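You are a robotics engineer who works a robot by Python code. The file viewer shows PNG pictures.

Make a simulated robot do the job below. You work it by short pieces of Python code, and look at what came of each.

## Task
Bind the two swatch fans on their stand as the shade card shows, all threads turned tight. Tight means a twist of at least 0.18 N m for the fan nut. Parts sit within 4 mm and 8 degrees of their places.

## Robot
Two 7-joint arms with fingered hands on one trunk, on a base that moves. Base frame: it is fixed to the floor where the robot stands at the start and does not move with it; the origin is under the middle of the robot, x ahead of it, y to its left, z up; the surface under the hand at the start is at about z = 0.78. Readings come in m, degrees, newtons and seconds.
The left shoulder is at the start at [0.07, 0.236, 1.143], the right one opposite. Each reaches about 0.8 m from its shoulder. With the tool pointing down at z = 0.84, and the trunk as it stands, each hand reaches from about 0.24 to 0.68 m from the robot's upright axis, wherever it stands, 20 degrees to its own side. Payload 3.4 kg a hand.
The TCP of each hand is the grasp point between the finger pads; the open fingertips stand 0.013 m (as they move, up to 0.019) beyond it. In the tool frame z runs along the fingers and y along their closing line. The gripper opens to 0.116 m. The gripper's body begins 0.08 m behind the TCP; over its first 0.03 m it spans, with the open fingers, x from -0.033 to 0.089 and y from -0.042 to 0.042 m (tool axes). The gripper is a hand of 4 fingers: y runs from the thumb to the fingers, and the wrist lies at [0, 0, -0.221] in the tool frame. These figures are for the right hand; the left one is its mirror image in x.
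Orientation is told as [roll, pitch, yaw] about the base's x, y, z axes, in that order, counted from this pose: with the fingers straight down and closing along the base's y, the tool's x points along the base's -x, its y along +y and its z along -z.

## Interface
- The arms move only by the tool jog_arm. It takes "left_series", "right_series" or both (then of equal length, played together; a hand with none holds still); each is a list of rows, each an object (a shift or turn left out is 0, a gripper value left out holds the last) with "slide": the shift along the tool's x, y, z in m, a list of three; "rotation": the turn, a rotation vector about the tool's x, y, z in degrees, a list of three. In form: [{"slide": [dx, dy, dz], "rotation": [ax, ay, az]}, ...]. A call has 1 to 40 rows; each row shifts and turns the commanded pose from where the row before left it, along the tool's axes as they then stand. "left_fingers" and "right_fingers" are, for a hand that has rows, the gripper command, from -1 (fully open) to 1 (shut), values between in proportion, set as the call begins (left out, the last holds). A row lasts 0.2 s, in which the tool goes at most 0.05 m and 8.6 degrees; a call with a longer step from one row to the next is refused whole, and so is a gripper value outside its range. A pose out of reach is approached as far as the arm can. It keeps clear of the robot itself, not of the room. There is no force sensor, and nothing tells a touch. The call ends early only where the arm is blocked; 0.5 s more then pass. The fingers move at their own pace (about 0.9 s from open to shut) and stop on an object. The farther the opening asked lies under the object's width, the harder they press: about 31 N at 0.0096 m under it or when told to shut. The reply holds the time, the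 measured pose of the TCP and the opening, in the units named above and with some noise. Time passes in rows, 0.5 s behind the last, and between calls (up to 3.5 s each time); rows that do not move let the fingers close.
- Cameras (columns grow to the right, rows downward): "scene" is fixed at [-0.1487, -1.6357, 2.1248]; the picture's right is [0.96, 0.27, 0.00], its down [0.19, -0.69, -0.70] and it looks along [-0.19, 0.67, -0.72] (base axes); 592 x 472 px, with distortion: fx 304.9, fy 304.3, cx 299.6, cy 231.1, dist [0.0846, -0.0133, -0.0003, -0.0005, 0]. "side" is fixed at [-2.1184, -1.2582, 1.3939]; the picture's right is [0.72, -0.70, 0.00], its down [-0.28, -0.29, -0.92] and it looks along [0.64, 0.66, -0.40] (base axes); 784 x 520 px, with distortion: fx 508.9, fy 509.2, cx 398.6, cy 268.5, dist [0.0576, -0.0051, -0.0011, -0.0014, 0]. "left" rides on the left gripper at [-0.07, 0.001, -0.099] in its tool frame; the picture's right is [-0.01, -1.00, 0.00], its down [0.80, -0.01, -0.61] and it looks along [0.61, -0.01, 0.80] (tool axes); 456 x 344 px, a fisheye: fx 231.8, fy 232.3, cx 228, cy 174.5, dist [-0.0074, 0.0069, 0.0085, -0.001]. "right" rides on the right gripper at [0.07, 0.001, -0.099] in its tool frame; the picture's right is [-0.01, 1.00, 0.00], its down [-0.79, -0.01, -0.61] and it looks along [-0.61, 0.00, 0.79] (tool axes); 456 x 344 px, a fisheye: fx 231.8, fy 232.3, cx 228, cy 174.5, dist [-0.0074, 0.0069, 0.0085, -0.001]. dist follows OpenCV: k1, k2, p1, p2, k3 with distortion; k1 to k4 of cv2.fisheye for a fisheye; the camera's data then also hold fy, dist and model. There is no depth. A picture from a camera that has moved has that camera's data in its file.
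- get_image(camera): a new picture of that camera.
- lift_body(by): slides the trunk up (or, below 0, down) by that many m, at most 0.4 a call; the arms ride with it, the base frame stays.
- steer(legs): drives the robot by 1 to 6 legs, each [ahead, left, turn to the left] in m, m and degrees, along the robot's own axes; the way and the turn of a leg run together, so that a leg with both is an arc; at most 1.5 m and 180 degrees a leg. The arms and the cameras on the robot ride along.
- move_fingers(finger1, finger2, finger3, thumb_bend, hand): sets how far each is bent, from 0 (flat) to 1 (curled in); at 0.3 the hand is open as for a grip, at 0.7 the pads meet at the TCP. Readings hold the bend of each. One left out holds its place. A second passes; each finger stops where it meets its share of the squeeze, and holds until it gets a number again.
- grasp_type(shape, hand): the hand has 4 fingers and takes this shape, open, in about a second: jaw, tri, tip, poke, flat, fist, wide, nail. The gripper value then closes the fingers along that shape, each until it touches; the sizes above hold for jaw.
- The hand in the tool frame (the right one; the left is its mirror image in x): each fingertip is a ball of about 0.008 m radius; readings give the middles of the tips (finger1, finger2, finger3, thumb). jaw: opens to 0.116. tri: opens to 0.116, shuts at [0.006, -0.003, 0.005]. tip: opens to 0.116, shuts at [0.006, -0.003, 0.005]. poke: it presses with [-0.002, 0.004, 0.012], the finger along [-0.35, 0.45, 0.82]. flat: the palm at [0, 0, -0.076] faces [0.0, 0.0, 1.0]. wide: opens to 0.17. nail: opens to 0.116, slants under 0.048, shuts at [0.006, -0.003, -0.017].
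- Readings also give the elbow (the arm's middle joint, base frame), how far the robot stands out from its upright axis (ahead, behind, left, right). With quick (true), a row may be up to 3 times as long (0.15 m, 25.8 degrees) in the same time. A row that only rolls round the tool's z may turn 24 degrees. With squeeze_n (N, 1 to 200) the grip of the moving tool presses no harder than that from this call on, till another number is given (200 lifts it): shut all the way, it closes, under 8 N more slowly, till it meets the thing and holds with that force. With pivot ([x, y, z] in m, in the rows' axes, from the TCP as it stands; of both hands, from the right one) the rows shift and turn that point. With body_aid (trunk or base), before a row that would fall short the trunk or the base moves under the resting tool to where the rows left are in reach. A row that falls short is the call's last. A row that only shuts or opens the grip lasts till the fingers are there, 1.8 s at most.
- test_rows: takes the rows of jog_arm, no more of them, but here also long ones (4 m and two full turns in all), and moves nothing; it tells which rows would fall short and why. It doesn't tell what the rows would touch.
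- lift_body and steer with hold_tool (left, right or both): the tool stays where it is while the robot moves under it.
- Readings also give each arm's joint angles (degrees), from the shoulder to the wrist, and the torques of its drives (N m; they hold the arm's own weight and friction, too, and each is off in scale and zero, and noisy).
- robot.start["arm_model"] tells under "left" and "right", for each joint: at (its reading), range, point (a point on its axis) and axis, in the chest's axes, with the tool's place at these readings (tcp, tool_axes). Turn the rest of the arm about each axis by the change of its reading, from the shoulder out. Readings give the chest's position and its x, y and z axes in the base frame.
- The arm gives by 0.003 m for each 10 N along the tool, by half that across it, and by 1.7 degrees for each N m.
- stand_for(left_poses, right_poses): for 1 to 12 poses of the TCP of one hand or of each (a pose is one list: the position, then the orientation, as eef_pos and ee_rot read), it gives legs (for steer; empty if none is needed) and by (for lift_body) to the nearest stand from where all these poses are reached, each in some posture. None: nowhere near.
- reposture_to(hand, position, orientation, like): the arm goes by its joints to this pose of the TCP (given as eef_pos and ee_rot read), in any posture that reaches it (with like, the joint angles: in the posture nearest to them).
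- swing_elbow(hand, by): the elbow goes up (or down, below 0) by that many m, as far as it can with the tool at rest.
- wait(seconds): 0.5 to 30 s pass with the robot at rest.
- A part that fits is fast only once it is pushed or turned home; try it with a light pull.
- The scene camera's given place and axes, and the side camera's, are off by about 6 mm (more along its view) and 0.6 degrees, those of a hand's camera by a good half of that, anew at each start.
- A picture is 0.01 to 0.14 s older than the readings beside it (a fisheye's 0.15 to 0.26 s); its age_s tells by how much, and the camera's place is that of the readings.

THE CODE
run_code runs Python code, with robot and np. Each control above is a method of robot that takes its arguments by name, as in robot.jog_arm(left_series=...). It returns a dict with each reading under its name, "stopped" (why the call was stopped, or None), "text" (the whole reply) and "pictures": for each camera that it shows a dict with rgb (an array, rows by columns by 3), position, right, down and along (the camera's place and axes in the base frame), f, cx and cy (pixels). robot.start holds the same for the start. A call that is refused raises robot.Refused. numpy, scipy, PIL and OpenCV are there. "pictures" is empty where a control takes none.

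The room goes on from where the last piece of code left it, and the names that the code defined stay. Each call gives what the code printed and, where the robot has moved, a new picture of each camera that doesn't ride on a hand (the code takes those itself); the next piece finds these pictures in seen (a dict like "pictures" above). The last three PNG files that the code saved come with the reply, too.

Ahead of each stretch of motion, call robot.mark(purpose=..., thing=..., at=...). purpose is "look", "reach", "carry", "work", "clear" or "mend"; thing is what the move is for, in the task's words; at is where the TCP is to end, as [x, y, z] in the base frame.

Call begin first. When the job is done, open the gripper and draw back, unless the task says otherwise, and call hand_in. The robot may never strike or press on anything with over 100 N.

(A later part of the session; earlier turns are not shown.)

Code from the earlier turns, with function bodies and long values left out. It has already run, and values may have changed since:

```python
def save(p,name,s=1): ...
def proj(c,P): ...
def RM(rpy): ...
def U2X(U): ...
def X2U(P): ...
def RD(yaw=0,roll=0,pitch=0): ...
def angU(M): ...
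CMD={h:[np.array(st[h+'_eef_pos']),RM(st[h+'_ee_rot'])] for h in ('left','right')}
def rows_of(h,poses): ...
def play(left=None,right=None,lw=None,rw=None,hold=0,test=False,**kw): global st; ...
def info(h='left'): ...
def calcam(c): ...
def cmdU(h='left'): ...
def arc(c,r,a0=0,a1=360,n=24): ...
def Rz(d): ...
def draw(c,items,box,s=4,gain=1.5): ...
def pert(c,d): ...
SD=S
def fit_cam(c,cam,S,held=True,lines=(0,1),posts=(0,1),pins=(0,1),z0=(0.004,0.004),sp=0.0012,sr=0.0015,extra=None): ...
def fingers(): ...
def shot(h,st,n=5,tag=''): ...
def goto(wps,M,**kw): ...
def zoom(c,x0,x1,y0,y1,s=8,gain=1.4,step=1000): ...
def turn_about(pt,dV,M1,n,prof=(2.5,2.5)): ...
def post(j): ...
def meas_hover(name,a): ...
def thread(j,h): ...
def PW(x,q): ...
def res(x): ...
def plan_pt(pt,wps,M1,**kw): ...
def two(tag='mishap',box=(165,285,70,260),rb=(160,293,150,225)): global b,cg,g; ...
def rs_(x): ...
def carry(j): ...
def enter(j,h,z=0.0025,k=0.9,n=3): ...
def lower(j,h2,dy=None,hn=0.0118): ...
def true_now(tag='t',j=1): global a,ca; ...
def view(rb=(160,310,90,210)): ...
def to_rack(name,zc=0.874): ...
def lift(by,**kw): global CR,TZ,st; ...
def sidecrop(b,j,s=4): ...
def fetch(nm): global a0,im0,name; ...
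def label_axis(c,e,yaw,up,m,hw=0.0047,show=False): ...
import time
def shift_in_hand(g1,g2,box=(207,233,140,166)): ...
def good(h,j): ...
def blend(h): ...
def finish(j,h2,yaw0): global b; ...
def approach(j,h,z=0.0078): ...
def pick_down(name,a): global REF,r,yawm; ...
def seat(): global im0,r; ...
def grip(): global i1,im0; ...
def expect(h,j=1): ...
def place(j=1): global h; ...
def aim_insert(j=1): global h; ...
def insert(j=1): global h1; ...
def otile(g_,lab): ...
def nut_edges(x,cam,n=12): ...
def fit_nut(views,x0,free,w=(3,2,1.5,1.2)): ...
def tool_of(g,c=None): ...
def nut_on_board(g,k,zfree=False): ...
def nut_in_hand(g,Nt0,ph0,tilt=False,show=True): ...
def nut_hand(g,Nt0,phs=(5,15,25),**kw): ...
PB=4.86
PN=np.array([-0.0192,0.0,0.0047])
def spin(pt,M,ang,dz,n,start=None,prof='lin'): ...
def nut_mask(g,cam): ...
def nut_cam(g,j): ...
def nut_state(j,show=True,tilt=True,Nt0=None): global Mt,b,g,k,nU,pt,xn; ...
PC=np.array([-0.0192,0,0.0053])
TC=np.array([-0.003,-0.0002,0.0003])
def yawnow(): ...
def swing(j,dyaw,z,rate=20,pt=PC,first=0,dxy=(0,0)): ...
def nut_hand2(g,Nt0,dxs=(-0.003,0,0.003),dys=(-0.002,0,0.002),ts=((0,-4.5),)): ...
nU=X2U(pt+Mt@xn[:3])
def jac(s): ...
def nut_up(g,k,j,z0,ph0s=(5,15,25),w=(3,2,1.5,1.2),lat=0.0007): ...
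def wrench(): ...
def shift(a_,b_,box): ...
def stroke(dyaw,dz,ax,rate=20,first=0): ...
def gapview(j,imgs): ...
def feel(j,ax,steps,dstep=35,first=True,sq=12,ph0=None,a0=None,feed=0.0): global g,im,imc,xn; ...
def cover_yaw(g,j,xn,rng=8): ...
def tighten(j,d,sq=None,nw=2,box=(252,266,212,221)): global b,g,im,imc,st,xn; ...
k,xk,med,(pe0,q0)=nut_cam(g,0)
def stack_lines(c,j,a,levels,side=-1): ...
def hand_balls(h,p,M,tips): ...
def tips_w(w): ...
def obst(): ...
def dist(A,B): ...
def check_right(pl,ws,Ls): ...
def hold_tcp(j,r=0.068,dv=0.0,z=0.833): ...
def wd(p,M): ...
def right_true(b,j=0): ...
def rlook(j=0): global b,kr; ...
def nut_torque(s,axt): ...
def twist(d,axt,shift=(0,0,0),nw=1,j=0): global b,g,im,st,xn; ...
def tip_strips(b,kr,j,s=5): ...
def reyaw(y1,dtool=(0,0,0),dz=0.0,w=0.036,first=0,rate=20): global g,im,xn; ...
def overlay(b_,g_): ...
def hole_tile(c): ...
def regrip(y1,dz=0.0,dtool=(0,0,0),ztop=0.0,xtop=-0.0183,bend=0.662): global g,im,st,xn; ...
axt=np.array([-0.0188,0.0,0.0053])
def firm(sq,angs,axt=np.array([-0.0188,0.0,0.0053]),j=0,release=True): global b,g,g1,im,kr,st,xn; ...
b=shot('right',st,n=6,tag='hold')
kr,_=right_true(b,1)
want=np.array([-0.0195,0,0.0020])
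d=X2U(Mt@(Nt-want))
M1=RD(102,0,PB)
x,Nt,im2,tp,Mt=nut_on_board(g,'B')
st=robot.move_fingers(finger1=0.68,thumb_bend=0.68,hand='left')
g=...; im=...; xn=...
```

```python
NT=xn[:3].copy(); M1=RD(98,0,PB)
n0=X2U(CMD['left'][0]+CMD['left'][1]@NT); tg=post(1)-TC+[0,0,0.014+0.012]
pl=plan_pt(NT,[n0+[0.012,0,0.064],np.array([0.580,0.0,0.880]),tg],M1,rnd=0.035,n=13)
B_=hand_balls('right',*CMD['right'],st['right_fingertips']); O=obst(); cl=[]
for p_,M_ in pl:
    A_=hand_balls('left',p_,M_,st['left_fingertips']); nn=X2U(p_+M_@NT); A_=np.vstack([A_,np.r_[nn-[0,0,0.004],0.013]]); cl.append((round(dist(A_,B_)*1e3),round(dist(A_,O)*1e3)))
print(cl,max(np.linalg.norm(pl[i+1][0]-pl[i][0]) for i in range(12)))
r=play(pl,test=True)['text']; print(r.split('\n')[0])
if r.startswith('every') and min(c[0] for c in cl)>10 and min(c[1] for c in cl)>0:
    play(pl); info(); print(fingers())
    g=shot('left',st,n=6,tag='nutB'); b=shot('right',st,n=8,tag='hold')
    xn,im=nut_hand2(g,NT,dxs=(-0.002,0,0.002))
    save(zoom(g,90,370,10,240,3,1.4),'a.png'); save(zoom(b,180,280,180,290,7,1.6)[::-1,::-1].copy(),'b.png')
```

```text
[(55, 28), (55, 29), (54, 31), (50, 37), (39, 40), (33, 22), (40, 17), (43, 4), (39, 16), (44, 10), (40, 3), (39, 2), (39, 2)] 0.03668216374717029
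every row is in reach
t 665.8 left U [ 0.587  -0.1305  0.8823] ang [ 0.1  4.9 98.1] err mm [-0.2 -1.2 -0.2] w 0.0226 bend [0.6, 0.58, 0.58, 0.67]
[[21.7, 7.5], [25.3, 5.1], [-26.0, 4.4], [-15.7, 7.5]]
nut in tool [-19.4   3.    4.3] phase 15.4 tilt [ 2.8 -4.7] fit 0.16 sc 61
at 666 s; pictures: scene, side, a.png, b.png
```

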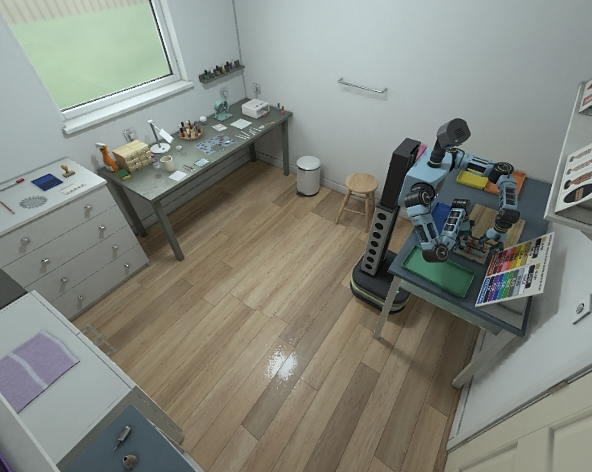

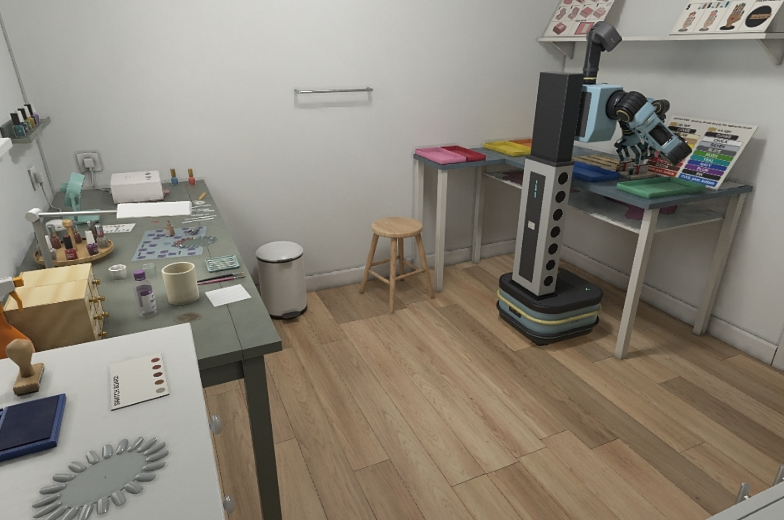

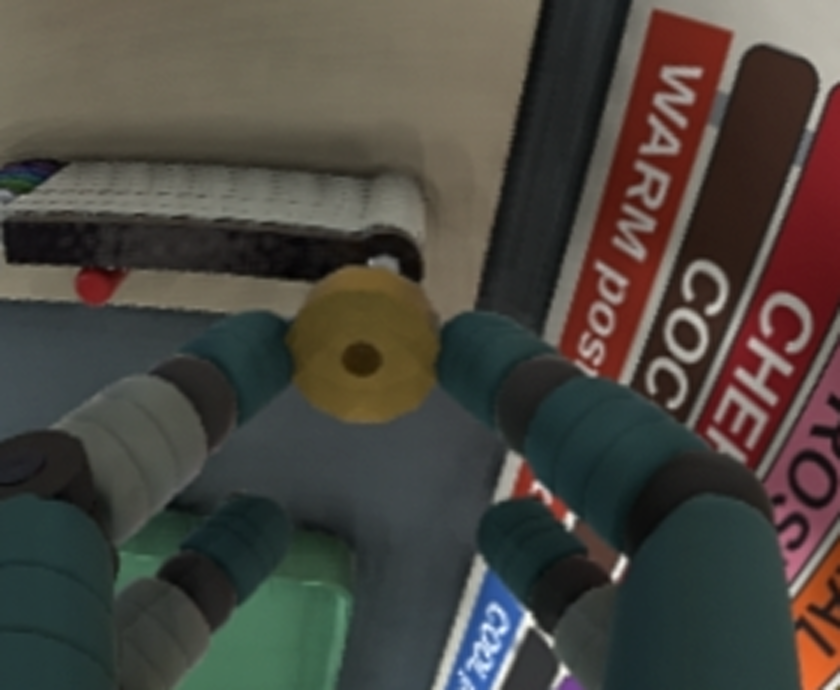

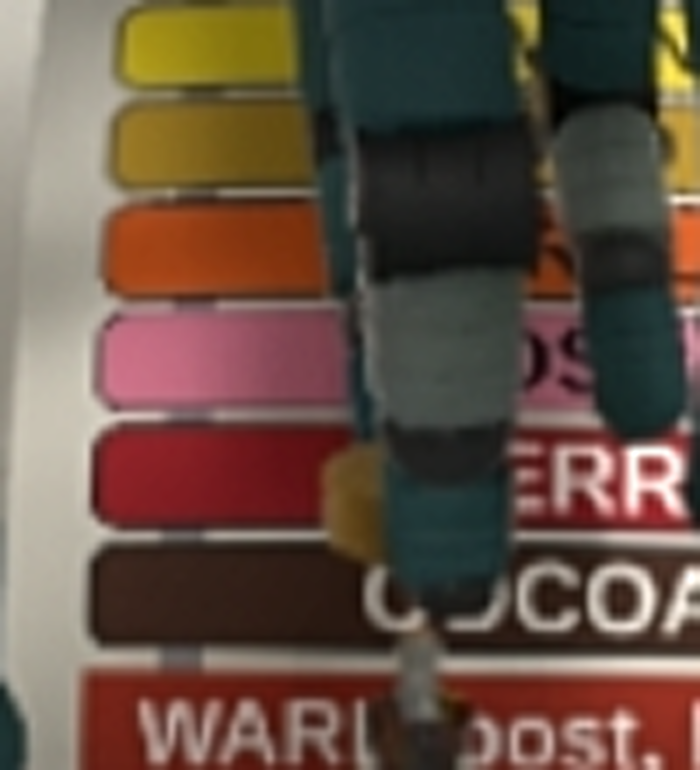

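```python
def nut_cam2(g,j):
    c0=pert(calcam(g),np.r_[U2X(np.array([-0.003,0,0])),0,0,0])
    return fit_cam(g,c0,SD,posts=(),pins=(j,),lines=(),z0=(0.044,0.044),held=False,extra=nut_mask(g,c0),sp=0.0012,sr=0.003)
def both_views(j=1):
    global k,kr,nU
    k,xk,med,(pe0,q0)=nut_cam2(g,j); pt,Mt=tool_of(g,k); nU=X2U(pt+Mt@xn[:3]); P0=post(j)
    print('nut-post',((nU-P0)*1e3).round(1),'true-cmd',((X2U(pt)-cmdU())*1e3).round(1),angU(Mt).round(1),'fit %.2f'%med)
    PP=arc(P0-[0,0,0.0139],0.0027,n=16)[:,:3]; EE=arc(P0-[0,0,0.0139],0.008,n=24)[:,:3]
    q=proj(k,U2X(P0-[0,0,0.012])).astype(int); i1=draw(g,[(proj(k,U2X(PP)),(0,255,255)),(proj(k,U2X(EE)),(255,255,0))],(q[0]-22,q[0]+22,q[1]-22,q[1]+22),10,1.9)
    kr,_=right_true(b,j); q=proj(kr,U2X(P0+[0,0,0.006])).astype(int)
    it=[(proj(kr,U2X(np.vstack([arc(P0-[0,0,dz],0.0027,n=10)[:,:3] for dz in (0.001,0.007)]))),(0,255,255)),(proj(kr,U2X(np.vstack([arc(nU-[0,0,dz],0.0128,n=28)[:,:3] for dz in (0,0.0091)]))),(0,255,0))]
    i2=draw(b,it,(q[0]-22,q[0]+22,q[1]-18,q[1]+26),10,1.9)[::-1,::-1]
    save(np.hstack([i1,i2]),'a.png',1.2); return pe0,q0
pe0,q0=both_views()
save(draw(g,[(pe0,(255,0,0)),(q0,(0,255,0))],(20,320,0,150),3,1.4),'b.png')
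```

```text
nut-post [-1.6 -0.1 23.8] true-cmd [-3.9 -0.4 -1.8] [ 0.1  4.9 98.7] fit 0.13
right true-cmd [-3.2 -0.8  2. ] ang [ -0.3 -23.9   3.8] fit 0.20
[[-128.8, 36.9, 865.6], [-94.2, 40.1, 879.5], [-88.2, -42.3, 880.8], [-124.1, -44.4, 866.7]]
at 666 s; pictures: a.png, b.png
```

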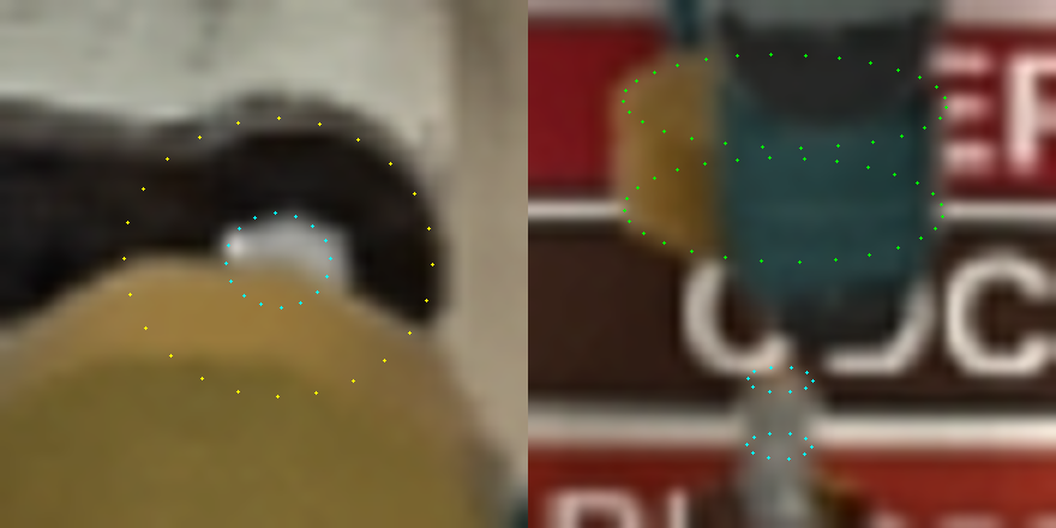

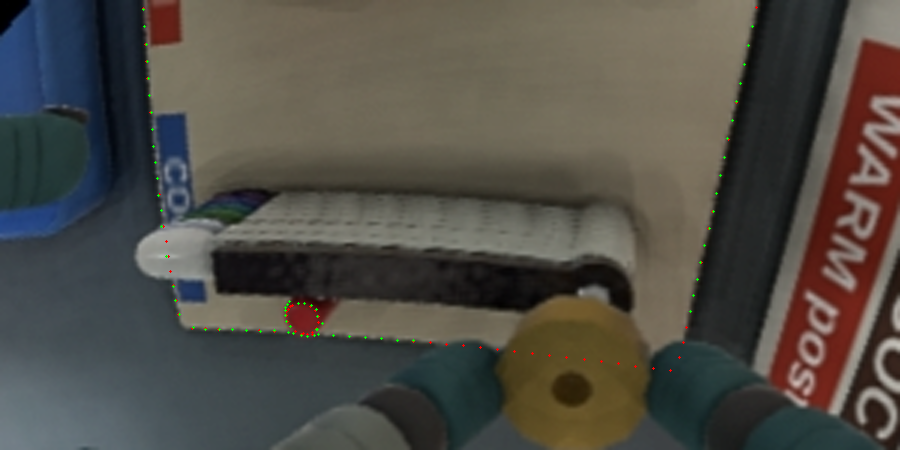

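```python
goto([cmdU()+[0.0017,0,0]],CMD['left'][1],n=1); info()
g=shot('left',st,n=6,tag='nutB'); b=shot('right',st,n=8,tag='hold')
xn,im=nut_hand2(g,NT,dxs=(-0.002,0,0.002)); _=both_views(); print(st['trunk travel left (down, up)'])
```

```text
t 666.5 left U [ 0.5895 -0.128   0.8817] ang [ 0.1  4.9 98.1] err mm [ 0.6  1.3 -0.8] w 0.0226 bend [0.6, 0.58, 0.58, 0.67]
nut in tool [-19.3   3.1   4.5] phase 16.1 tilt [ 2.1 -4.4] fit 0.15 sc 58
nut-post [ 0.3 -0.4 23.8] true-cmd [-3.7 -0.6 -1.6] [-0.   4.8 98.7] fit 0.13
right true-cmd [-3.1 -0.7  1.9] ang [ -0.3 -23.9   3.8] fit 0.24
[[-128.8, 36.9, 865.6], [-94.1, 40.2, 879.5], [-88.2, -42.2, 880.7], [-124.1, -44.3, 866.7]]
[-0.649, 0.291]
at 666 s; pictures: scene, side, a.png
```

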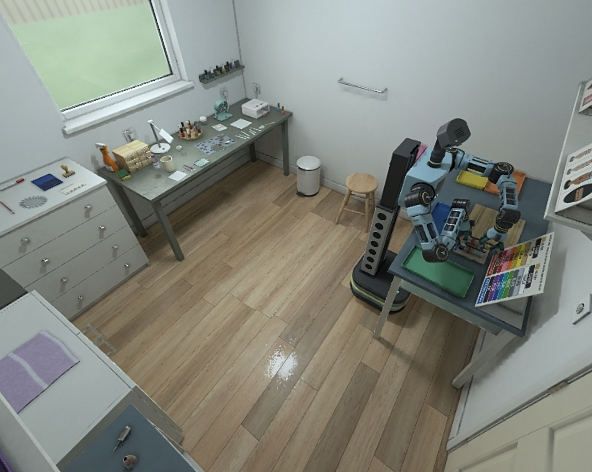

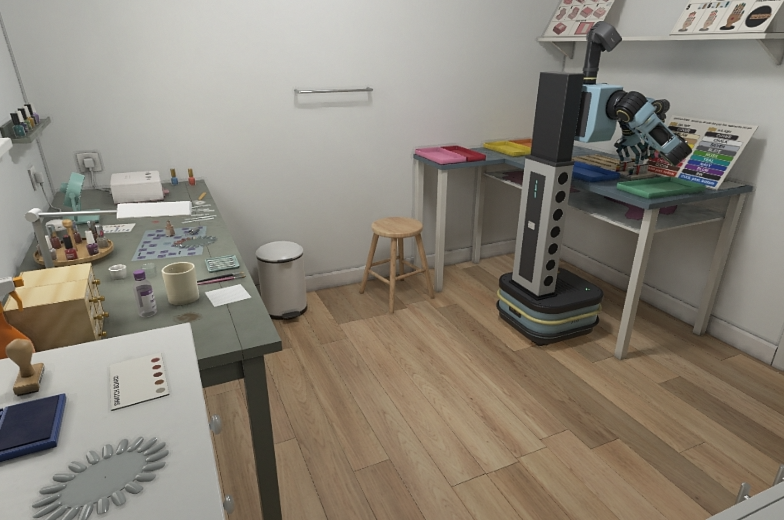

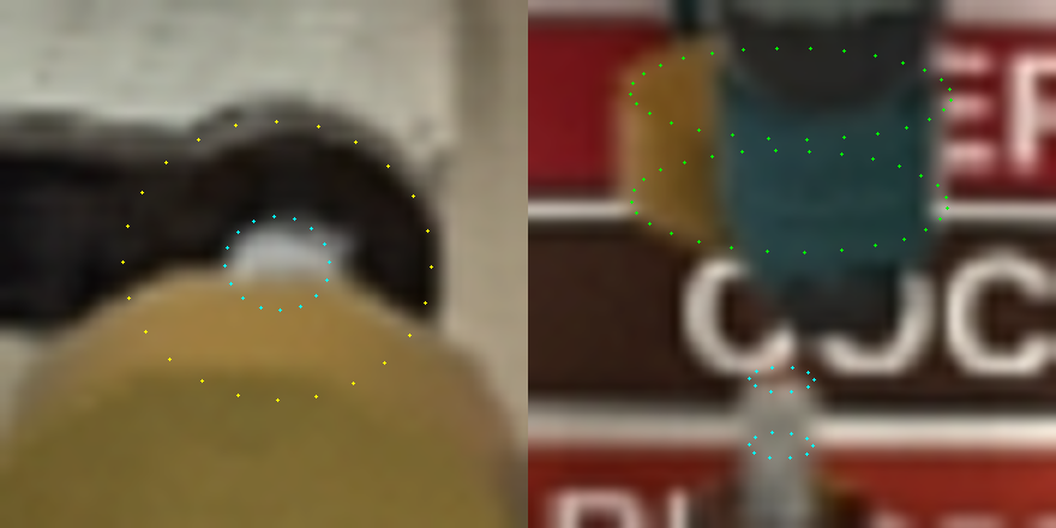

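```python
lift(-0.0075)
g=shot('left',st,n=6,tag='nutB'); b=shot('right',st,n=8,tag='hold')
xn,im=nut_hand2(g,NT,dxs=(-0.002,0,0.002)); _=both_views()
```

```text
nut in tool [-19.3   3.1   4.5] phase 15.4 tilt [ 2.2 -4.2] fit 0.17 sc 61
nut-post [ 0.4 -0.3 17.2] true-cmd [-3.6 -0.4 -0.7] [ 0.   4.9 98.7] fit 0.20
right true-cmd [-3.7 -1.3  2.1] ang [ -0.3 -24.    3.8] fit 0.21
[[-129.3, 36.4, 858.3], [-94.7, 39.7, 872.2], [-88.7, -42.7, 873.4], [-124.6, -44.9, 859.3]]
at 667 s; pictures: scene, side, a.png
```

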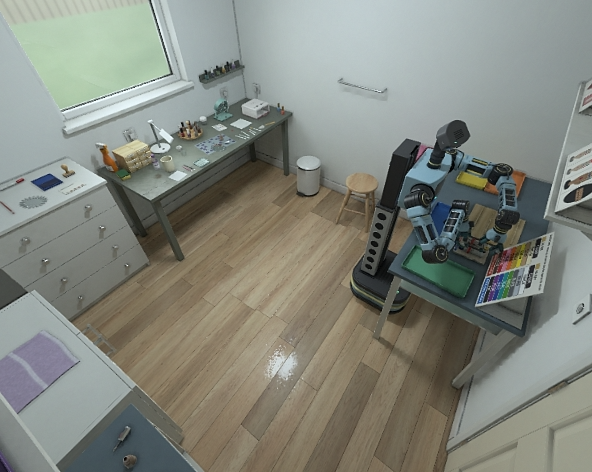

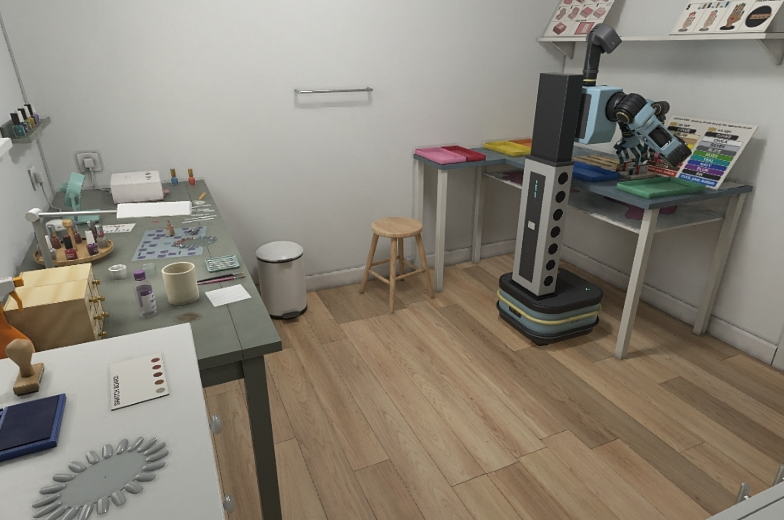

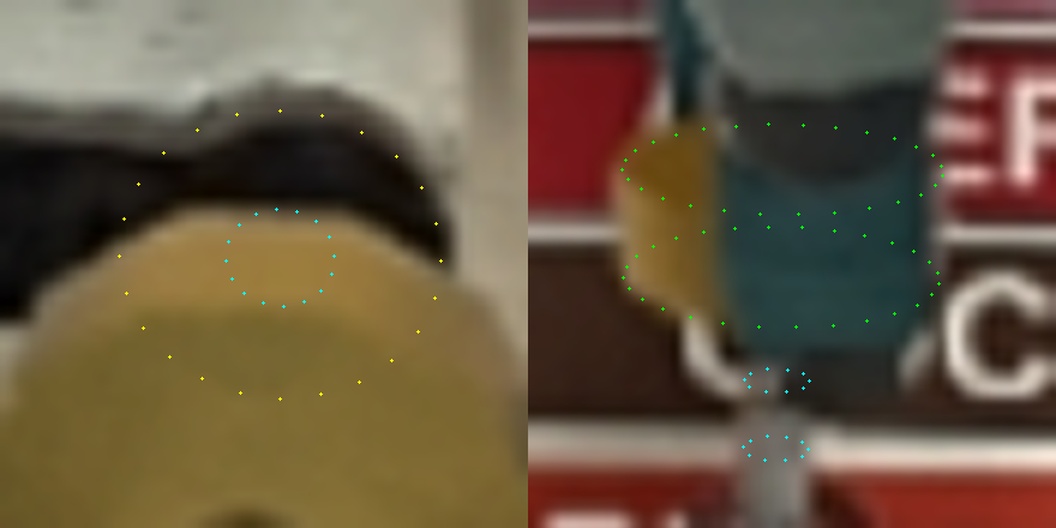

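```python
import inspect
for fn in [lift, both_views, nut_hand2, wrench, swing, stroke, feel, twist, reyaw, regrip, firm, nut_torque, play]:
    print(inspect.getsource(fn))
```

```text
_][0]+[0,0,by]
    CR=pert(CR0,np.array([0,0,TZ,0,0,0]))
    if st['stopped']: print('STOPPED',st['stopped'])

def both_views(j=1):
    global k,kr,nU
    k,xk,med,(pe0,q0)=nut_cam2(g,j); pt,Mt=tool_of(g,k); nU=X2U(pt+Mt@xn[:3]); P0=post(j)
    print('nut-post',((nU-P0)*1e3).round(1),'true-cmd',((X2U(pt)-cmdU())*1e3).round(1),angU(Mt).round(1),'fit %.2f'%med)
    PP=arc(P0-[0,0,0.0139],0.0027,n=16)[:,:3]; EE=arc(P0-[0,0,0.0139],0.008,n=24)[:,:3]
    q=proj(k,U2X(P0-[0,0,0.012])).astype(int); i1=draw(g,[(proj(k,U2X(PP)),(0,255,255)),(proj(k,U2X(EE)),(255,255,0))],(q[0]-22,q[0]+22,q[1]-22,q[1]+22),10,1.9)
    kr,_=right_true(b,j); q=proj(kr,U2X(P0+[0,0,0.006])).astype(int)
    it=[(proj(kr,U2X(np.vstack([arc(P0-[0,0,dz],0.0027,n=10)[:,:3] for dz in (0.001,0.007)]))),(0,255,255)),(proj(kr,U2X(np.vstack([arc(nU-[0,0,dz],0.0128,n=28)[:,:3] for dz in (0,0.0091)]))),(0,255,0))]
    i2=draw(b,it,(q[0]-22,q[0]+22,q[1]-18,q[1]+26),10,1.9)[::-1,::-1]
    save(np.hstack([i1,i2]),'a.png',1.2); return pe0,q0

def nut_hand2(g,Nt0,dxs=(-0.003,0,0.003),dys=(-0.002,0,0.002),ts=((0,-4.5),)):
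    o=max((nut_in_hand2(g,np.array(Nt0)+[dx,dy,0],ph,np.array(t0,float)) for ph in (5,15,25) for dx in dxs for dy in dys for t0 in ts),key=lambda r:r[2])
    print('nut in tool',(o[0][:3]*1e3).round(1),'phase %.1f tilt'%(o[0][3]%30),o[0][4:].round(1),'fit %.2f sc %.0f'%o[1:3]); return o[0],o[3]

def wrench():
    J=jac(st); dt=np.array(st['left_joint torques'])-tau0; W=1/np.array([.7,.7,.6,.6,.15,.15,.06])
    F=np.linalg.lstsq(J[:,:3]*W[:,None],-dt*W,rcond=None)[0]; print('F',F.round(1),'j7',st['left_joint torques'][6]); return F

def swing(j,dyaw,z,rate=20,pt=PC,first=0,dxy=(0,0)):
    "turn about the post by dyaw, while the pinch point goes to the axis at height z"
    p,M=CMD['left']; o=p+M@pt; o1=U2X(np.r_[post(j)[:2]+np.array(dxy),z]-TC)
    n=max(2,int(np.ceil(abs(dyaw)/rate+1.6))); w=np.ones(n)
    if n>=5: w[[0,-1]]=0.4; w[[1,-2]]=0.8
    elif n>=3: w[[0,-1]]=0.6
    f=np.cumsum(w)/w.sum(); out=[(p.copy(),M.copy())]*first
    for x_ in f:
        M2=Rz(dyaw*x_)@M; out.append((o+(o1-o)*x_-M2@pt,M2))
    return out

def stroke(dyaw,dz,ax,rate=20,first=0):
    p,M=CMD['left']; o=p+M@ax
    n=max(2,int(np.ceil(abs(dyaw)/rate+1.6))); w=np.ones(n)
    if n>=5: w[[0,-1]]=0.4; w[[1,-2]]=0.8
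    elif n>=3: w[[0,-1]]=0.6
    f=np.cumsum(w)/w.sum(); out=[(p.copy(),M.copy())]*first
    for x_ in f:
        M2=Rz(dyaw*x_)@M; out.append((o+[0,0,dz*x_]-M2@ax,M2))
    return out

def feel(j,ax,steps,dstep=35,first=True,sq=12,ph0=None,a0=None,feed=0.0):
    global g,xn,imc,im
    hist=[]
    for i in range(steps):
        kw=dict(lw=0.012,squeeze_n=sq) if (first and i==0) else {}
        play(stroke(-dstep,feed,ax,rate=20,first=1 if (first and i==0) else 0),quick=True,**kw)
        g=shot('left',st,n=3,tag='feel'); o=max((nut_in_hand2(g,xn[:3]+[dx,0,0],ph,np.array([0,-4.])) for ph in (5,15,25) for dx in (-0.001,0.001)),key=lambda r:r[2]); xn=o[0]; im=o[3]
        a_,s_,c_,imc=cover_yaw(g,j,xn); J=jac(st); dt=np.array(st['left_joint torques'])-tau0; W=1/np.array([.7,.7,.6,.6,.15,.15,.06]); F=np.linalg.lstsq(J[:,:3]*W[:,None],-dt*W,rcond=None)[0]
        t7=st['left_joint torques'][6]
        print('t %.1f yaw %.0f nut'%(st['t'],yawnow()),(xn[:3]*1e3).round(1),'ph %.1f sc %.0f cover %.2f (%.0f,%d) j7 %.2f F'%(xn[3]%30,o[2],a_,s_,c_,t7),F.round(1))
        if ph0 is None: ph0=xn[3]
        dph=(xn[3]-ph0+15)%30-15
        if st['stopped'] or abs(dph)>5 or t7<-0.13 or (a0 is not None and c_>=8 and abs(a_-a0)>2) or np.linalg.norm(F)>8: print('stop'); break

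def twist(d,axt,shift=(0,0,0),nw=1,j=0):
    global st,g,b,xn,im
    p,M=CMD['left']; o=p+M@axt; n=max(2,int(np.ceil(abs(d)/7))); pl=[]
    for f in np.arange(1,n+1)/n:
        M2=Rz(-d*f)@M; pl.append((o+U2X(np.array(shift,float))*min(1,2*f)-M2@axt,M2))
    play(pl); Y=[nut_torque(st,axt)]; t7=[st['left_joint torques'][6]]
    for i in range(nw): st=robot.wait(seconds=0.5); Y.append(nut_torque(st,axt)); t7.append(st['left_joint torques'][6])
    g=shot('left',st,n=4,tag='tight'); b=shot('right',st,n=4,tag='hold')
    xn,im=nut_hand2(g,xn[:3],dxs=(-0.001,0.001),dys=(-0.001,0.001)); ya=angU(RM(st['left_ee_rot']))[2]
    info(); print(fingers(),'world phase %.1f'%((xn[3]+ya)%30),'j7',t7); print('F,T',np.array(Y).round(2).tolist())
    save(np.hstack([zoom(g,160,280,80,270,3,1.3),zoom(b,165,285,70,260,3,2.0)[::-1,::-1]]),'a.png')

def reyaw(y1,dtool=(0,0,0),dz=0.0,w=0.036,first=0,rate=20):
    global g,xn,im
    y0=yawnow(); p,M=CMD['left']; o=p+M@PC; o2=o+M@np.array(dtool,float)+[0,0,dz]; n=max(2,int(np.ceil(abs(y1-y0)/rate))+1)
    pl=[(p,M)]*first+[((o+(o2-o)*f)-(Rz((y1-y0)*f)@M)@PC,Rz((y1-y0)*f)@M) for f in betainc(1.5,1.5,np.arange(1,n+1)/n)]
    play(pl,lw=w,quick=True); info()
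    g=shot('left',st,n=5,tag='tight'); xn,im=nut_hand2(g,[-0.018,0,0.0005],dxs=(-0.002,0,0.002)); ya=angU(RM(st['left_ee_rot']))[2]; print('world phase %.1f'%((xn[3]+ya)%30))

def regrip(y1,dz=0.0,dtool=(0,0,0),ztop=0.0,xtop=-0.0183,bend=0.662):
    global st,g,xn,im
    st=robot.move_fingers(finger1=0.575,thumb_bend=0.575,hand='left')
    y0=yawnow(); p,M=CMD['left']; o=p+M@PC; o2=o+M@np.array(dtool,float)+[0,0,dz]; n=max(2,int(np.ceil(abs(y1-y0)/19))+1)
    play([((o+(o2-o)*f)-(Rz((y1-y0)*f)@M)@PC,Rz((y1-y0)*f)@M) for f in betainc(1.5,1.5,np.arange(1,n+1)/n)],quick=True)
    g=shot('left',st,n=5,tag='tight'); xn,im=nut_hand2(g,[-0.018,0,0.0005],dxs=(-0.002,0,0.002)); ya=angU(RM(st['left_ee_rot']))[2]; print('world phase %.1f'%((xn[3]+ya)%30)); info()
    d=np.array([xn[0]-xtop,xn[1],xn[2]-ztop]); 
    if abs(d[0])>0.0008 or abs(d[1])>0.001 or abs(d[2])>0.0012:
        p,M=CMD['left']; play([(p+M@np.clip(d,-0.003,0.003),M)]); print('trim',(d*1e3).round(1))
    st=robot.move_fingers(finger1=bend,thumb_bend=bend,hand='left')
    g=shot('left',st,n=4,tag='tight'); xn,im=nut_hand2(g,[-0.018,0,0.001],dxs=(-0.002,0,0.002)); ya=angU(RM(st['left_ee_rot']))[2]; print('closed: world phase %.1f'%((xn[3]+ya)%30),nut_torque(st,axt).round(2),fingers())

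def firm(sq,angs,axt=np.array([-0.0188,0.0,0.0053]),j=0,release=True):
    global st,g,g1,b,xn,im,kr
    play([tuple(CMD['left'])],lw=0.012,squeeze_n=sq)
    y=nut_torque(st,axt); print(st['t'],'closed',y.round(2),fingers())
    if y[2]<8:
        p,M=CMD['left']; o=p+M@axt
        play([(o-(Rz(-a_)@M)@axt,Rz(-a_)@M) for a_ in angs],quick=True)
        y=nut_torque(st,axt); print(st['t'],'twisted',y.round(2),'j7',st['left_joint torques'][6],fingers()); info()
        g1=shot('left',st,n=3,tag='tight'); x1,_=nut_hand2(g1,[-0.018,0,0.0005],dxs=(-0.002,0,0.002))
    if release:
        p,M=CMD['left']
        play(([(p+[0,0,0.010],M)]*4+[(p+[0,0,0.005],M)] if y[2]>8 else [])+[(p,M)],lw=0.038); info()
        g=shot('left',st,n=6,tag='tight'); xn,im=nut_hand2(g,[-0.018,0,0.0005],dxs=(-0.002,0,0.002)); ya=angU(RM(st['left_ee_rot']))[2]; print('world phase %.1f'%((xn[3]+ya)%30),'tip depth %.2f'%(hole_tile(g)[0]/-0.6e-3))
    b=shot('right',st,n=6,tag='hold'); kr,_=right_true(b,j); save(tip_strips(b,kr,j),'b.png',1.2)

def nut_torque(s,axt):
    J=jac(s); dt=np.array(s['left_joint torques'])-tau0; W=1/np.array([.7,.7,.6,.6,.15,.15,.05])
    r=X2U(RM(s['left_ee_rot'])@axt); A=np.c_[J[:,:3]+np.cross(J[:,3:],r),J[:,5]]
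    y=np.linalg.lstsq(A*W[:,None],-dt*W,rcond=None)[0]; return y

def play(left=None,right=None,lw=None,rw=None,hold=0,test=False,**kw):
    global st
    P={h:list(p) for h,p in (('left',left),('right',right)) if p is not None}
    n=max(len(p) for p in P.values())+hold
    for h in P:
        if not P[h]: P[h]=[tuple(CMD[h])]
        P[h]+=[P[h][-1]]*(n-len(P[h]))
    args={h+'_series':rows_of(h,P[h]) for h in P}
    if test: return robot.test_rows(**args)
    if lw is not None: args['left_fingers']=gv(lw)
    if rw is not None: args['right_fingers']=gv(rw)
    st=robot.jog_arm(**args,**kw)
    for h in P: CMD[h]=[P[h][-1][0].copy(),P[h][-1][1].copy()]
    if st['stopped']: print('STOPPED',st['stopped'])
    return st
at 667 s; pictures: none, as the robot has not moved
```

```python
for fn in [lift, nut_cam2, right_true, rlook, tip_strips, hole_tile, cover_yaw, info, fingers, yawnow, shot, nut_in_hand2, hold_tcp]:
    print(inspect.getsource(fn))
print(PC,PN,NT,TC,xn,axt)
info('left'); info('right'); print(fingers())
import time; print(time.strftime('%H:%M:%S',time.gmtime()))
```

```text
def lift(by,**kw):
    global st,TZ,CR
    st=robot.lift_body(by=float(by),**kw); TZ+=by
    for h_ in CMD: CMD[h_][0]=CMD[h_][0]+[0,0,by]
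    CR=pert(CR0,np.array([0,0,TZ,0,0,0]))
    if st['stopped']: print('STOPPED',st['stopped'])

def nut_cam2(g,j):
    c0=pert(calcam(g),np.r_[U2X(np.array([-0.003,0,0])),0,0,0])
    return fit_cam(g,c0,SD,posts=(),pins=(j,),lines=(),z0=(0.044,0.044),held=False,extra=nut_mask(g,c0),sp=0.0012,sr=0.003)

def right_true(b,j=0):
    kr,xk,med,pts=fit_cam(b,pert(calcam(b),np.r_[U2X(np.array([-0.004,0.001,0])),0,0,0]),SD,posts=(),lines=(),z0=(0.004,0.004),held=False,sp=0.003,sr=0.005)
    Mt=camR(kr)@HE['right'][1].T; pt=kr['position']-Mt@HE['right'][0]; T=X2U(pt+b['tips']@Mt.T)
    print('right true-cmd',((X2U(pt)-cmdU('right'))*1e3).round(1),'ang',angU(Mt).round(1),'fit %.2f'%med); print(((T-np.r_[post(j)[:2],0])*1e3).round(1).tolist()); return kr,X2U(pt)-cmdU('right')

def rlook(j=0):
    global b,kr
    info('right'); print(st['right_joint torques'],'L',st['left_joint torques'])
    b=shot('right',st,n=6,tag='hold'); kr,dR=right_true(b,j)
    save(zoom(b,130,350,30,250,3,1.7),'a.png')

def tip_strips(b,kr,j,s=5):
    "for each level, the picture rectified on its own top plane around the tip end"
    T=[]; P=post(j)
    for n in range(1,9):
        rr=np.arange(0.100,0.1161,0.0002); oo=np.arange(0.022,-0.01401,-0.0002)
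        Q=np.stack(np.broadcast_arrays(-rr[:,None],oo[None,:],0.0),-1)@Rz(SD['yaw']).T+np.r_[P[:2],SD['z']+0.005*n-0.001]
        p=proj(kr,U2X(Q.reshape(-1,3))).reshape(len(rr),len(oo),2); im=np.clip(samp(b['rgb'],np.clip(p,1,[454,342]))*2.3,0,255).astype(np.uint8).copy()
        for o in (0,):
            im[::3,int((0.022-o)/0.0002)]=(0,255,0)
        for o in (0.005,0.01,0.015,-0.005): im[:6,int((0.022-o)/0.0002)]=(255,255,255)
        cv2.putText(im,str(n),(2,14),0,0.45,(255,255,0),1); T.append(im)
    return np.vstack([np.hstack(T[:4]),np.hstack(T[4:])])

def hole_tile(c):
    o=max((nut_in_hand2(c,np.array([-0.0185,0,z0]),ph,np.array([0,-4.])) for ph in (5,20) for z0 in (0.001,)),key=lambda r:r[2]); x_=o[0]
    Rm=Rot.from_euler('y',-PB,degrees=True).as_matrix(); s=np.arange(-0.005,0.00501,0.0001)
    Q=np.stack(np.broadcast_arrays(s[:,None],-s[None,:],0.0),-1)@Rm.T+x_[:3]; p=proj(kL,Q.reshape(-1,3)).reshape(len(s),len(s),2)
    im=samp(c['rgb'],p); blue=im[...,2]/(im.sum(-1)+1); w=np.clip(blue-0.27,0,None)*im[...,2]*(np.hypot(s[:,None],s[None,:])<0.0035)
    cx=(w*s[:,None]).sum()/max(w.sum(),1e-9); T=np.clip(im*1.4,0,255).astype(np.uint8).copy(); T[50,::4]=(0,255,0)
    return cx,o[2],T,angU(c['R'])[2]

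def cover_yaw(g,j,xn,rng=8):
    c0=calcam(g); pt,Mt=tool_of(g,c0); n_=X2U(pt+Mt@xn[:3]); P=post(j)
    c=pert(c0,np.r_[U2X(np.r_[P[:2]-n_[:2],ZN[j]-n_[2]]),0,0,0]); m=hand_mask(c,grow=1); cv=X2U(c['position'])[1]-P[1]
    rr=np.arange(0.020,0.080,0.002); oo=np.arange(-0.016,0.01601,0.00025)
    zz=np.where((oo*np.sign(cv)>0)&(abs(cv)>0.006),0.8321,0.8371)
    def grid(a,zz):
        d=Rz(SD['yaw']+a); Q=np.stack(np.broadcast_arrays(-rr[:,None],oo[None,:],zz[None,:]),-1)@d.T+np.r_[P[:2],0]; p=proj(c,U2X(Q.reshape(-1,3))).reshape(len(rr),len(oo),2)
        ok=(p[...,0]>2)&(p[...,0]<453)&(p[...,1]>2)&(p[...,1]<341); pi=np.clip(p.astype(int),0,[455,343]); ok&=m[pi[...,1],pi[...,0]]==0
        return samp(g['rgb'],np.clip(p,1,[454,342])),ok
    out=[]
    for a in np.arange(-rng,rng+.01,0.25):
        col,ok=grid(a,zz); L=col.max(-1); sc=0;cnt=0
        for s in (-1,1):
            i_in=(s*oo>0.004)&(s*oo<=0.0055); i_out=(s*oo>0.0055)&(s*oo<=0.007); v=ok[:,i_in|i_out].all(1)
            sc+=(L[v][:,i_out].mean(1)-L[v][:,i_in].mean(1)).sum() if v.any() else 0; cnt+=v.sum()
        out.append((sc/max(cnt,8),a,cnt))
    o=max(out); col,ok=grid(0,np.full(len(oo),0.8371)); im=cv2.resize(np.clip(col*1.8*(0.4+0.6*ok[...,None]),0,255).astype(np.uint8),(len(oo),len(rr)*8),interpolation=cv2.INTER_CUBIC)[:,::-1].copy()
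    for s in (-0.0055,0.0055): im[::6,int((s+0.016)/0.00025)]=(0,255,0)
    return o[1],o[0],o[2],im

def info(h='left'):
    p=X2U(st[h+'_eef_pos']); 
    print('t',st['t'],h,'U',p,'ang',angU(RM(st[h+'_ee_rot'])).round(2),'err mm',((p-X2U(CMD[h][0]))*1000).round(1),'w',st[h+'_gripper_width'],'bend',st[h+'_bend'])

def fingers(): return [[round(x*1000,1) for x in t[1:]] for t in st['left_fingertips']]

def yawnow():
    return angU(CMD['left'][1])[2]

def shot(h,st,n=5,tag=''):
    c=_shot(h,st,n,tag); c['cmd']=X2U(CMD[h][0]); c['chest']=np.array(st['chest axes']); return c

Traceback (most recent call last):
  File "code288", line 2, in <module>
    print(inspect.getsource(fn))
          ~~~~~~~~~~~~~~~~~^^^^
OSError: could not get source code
at 667 s; pictures: none, as the robot has not moved
```

```python
print(PC,PN,NT,TC,xn,axt)
info('left'); info('right'); print(fingers()); print(cmdU(), cmdU('right'))
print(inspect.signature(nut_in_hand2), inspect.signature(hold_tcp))
g=shot('left',st,n=5,tag='nut'); b=shot('right',st,n=5,tag='hold')
xn,im=nut_hand2(g,xn[:3],dxs=(-0.001,0.001),dys=(-0.001,0.001))
both_views(1)
save(np.hstack([g['rgb'],b['rgb'][::-1,::-1]]).astype(np.uint8),'b.png',1.3)
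```

```text
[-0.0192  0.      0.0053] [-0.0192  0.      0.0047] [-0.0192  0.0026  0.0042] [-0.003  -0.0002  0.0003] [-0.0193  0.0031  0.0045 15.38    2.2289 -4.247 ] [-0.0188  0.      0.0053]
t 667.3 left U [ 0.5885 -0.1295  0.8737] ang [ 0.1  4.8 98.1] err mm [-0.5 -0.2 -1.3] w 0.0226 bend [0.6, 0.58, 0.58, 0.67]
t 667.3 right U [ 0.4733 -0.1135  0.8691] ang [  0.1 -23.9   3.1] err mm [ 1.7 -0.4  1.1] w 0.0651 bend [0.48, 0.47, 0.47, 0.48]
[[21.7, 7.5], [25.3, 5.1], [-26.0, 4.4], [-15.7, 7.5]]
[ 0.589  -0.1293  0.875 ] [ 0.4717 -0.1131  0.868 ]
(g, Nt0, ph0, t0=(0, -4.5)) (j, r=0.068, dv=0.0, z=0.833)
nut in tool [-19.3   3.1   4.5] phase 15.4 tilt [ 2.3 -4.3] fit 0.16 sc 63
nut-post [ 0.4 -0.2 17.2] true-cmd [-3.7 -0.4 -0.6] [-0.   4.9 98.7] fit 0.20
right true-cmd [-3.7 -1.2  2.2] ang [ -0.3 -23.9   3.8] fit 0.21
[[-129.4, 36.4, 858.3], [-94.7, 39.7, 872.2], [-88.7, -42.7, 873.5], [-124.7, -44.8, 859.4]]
at 667 s; pictures: a.png, b.png
```

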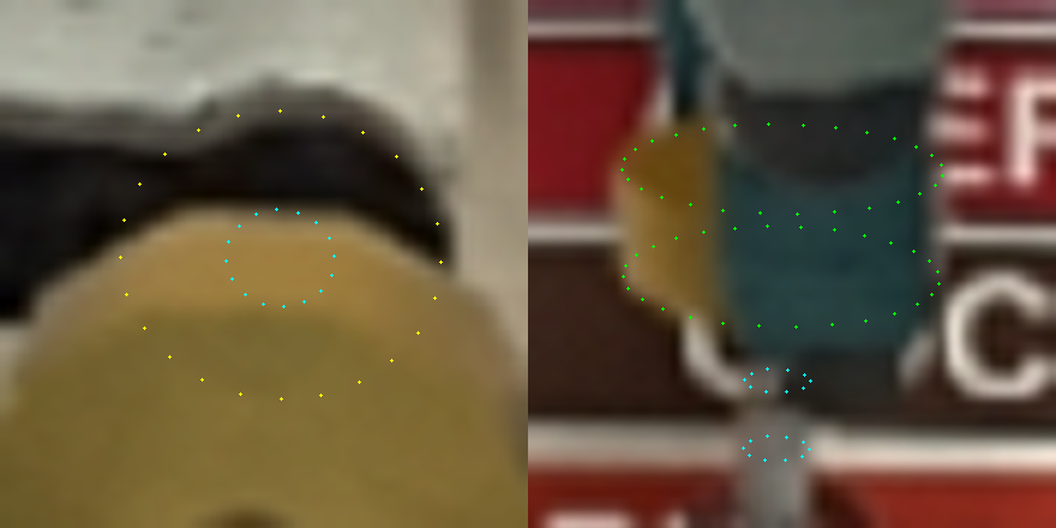

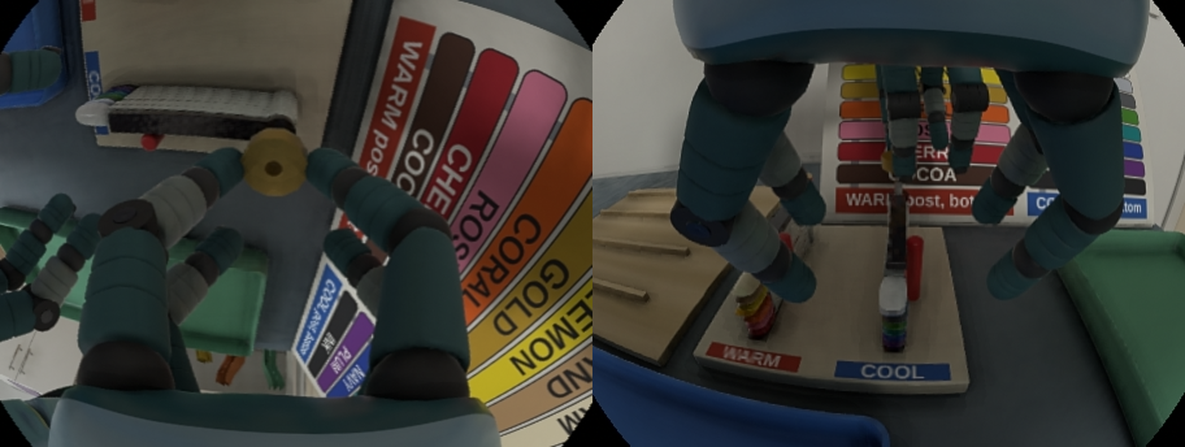

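```python
robot.mark(purpose='carry',thing='fan nut',at=list(map(float,CMD['left'][0]+[0,0,-0.013])))
wrench()
lift(-0.0065)
info(); print(fingers()); wrench()
g=shot('left',st,n=5,tag='nut'); b=shot('right',st,n=5,tag='hold')
xn,im=nut_hand2(g,xn[:3],dxs=(-0.001,0.001),dys=(-0.001,0.001))
both_views(1)
save(np.hstack([zoom(g,160,280,80,200,4,1.3),zoom(b,165,285,70,190,4,2.0)[::-1,::-1]]),'b.png')
```

```text
F [-0.2  0.8 -0.2] j7 0.0
t 668.2 left U [ 0.5877 -0.1288  0.8691] ang [ 0.1  4.9 98.2] err mm [-1.3  0.5  0.6] w 0.0198 bend [0.61, 0.58, 0.58, 0.68]
[[19.8, 8.1], [25.3, 5.1], [-26.0, 4.4], [-13.6, 5.7]]
F [-0.1  0.3  1. ] j7 -0.03
nut in tool [-20.   3.  12.] phase 6.6 tilt [ 0.1 -4.8] fit 0.15 sc 53
nut-post [ 0.6 -1.   2.9] true-cmd [-3.5 -1.3 -1. ] [ 0.1  4.7 98.6] fit 0.12
right true-cmd [-3.5 -0.8  1.8] ang [ -0.3 -23.9   3.8] fit 0.24
[[-129.1, 36.8, 851.5], [-94.5, 40.1, 865.3], [-88.5, -42.3, 866.6], [-124.4, -44.4, 852.6]]
at 668 s; pictures: scene, side, a.png, b.png
```

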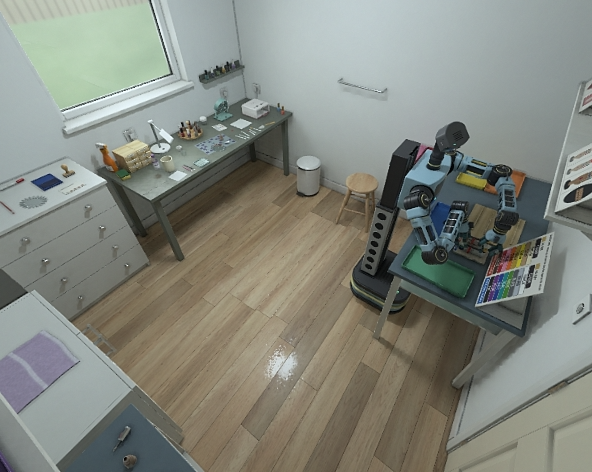

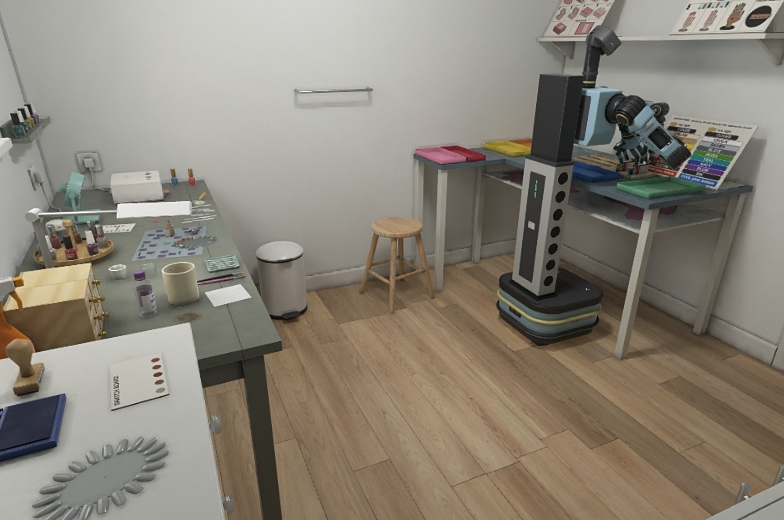

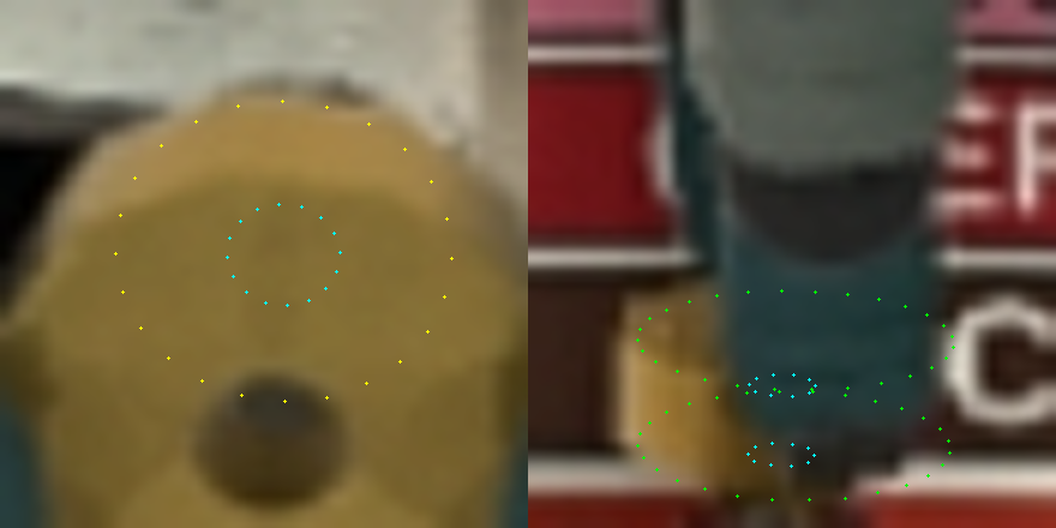

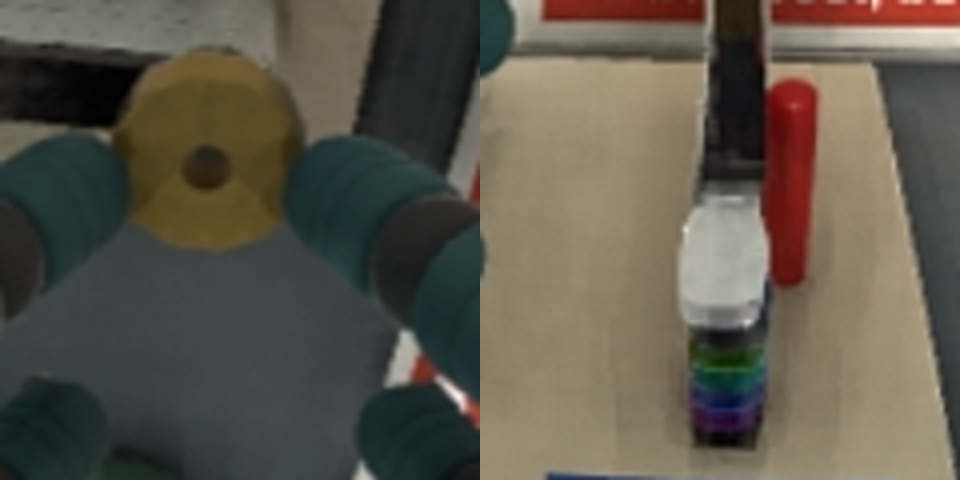

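```python
sv=[CMD['left'][0].copy(),CMD['left'][1].copy()]
for y1 in (165,172,178):
    pl=swing(1,y1-yawnow(),0.8505,rate=20,first=2)
    r=play(pl,test=True,quick=True) if False else robot.test_rows(left_series=rows_of('left',pl))
    print(y1,r['text'][:200])
for y2 in (-145,-150,-155):
    pl=swing(1,165-yawnow(),0.8505,rate=30)
    pl2=[]
    p,M=pl[-1]; o=p+M@PC
    for a in np.linspace(0,y2-165,12)[1:]:
        M2=Rz(a)@M; pl2.append((o-M2@PC,M2))
    r=robot.test_rows(left_series=rows_of('left',pl+pl2)); print(y2,r['text'][:300])
BR=hand_balls('right',np.array(st['right_eef_pos']),RM(st['right_ee_rot']),st['right_fingertips'])
pl=swing(1,170-yawnow(),0.849,rate=30); p,M=pl[-1]; o=p+M@PC
print([(int(170+a),round(dist(hand_balls('left',o-(Rz(a)@M)@PC,Rz(a)@M,tips_w(0.040)),BR)*1e3)) for a in np.arange(0,-331,-15)])
```

```text
165 every row is in reach
left fingertips at the last pose, as now bent (base frame): [[0.501, -0.315, 0.847], [0.528, -0.342, 0.853], [0.558, -0.299, 0.854], [0.52, -0.287, 0.849]]
172 every row is in reach
left fingertips at the last pose, as now bent (base frame): [[0.503, -0.317, 0.847], [0.533, -0.339, 0.853], [0.557, -0.293, 0.854], [0.518, -0.286, 0.848]]
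178 every row is in reach
left fingertips at the last pose, as now bent (base frame): [[0.505, -0.317, 0.847], [0.537, -0.337, 0.853], [0.556, -0.288, 0.854], [0.517, -0.286, 0.849]]
-145 every row is in reach
left fingertips at the last pose, as now bent (base frame): [[0.517, -0.318, 0.847], [0.555, -0.314, 0.853], [0.541, -0.264, 0.854], [0.508, -0.285, 0.849]]
-150 every row is in reach
left fingertips at the last pose, as now bent (base frame): [[0.516, -0.318, 0.847], [0.554, -0.317, 0.853], [0.544, -0.266, 0.854], [0.509, -0.285, 0.849]]
-155 every row is in reach
left fingertips at the last pose, as now bent (base frame): [[0.514, -0.319, 0.847], [0.552, -0.321, 0.853], [0.547, -0.269, 0.854], [0.51, -0.285, 0.849]]
[(170, 27), (155, 27), (140, 30), (125, 34), (110, 36), (95, 30), (80, 25), (65, 26), (50, 32), (35, 30), (20, 30), (5, 35), (-10, 28), (-25, 25), (-40, 28), (-55, 33), (-70, 30), (-85, 30), (-100, 38), (-115, 35), (-130, 28), (-145, 28), (-160, 28)]
at 668 s; pictures: scene, side
```

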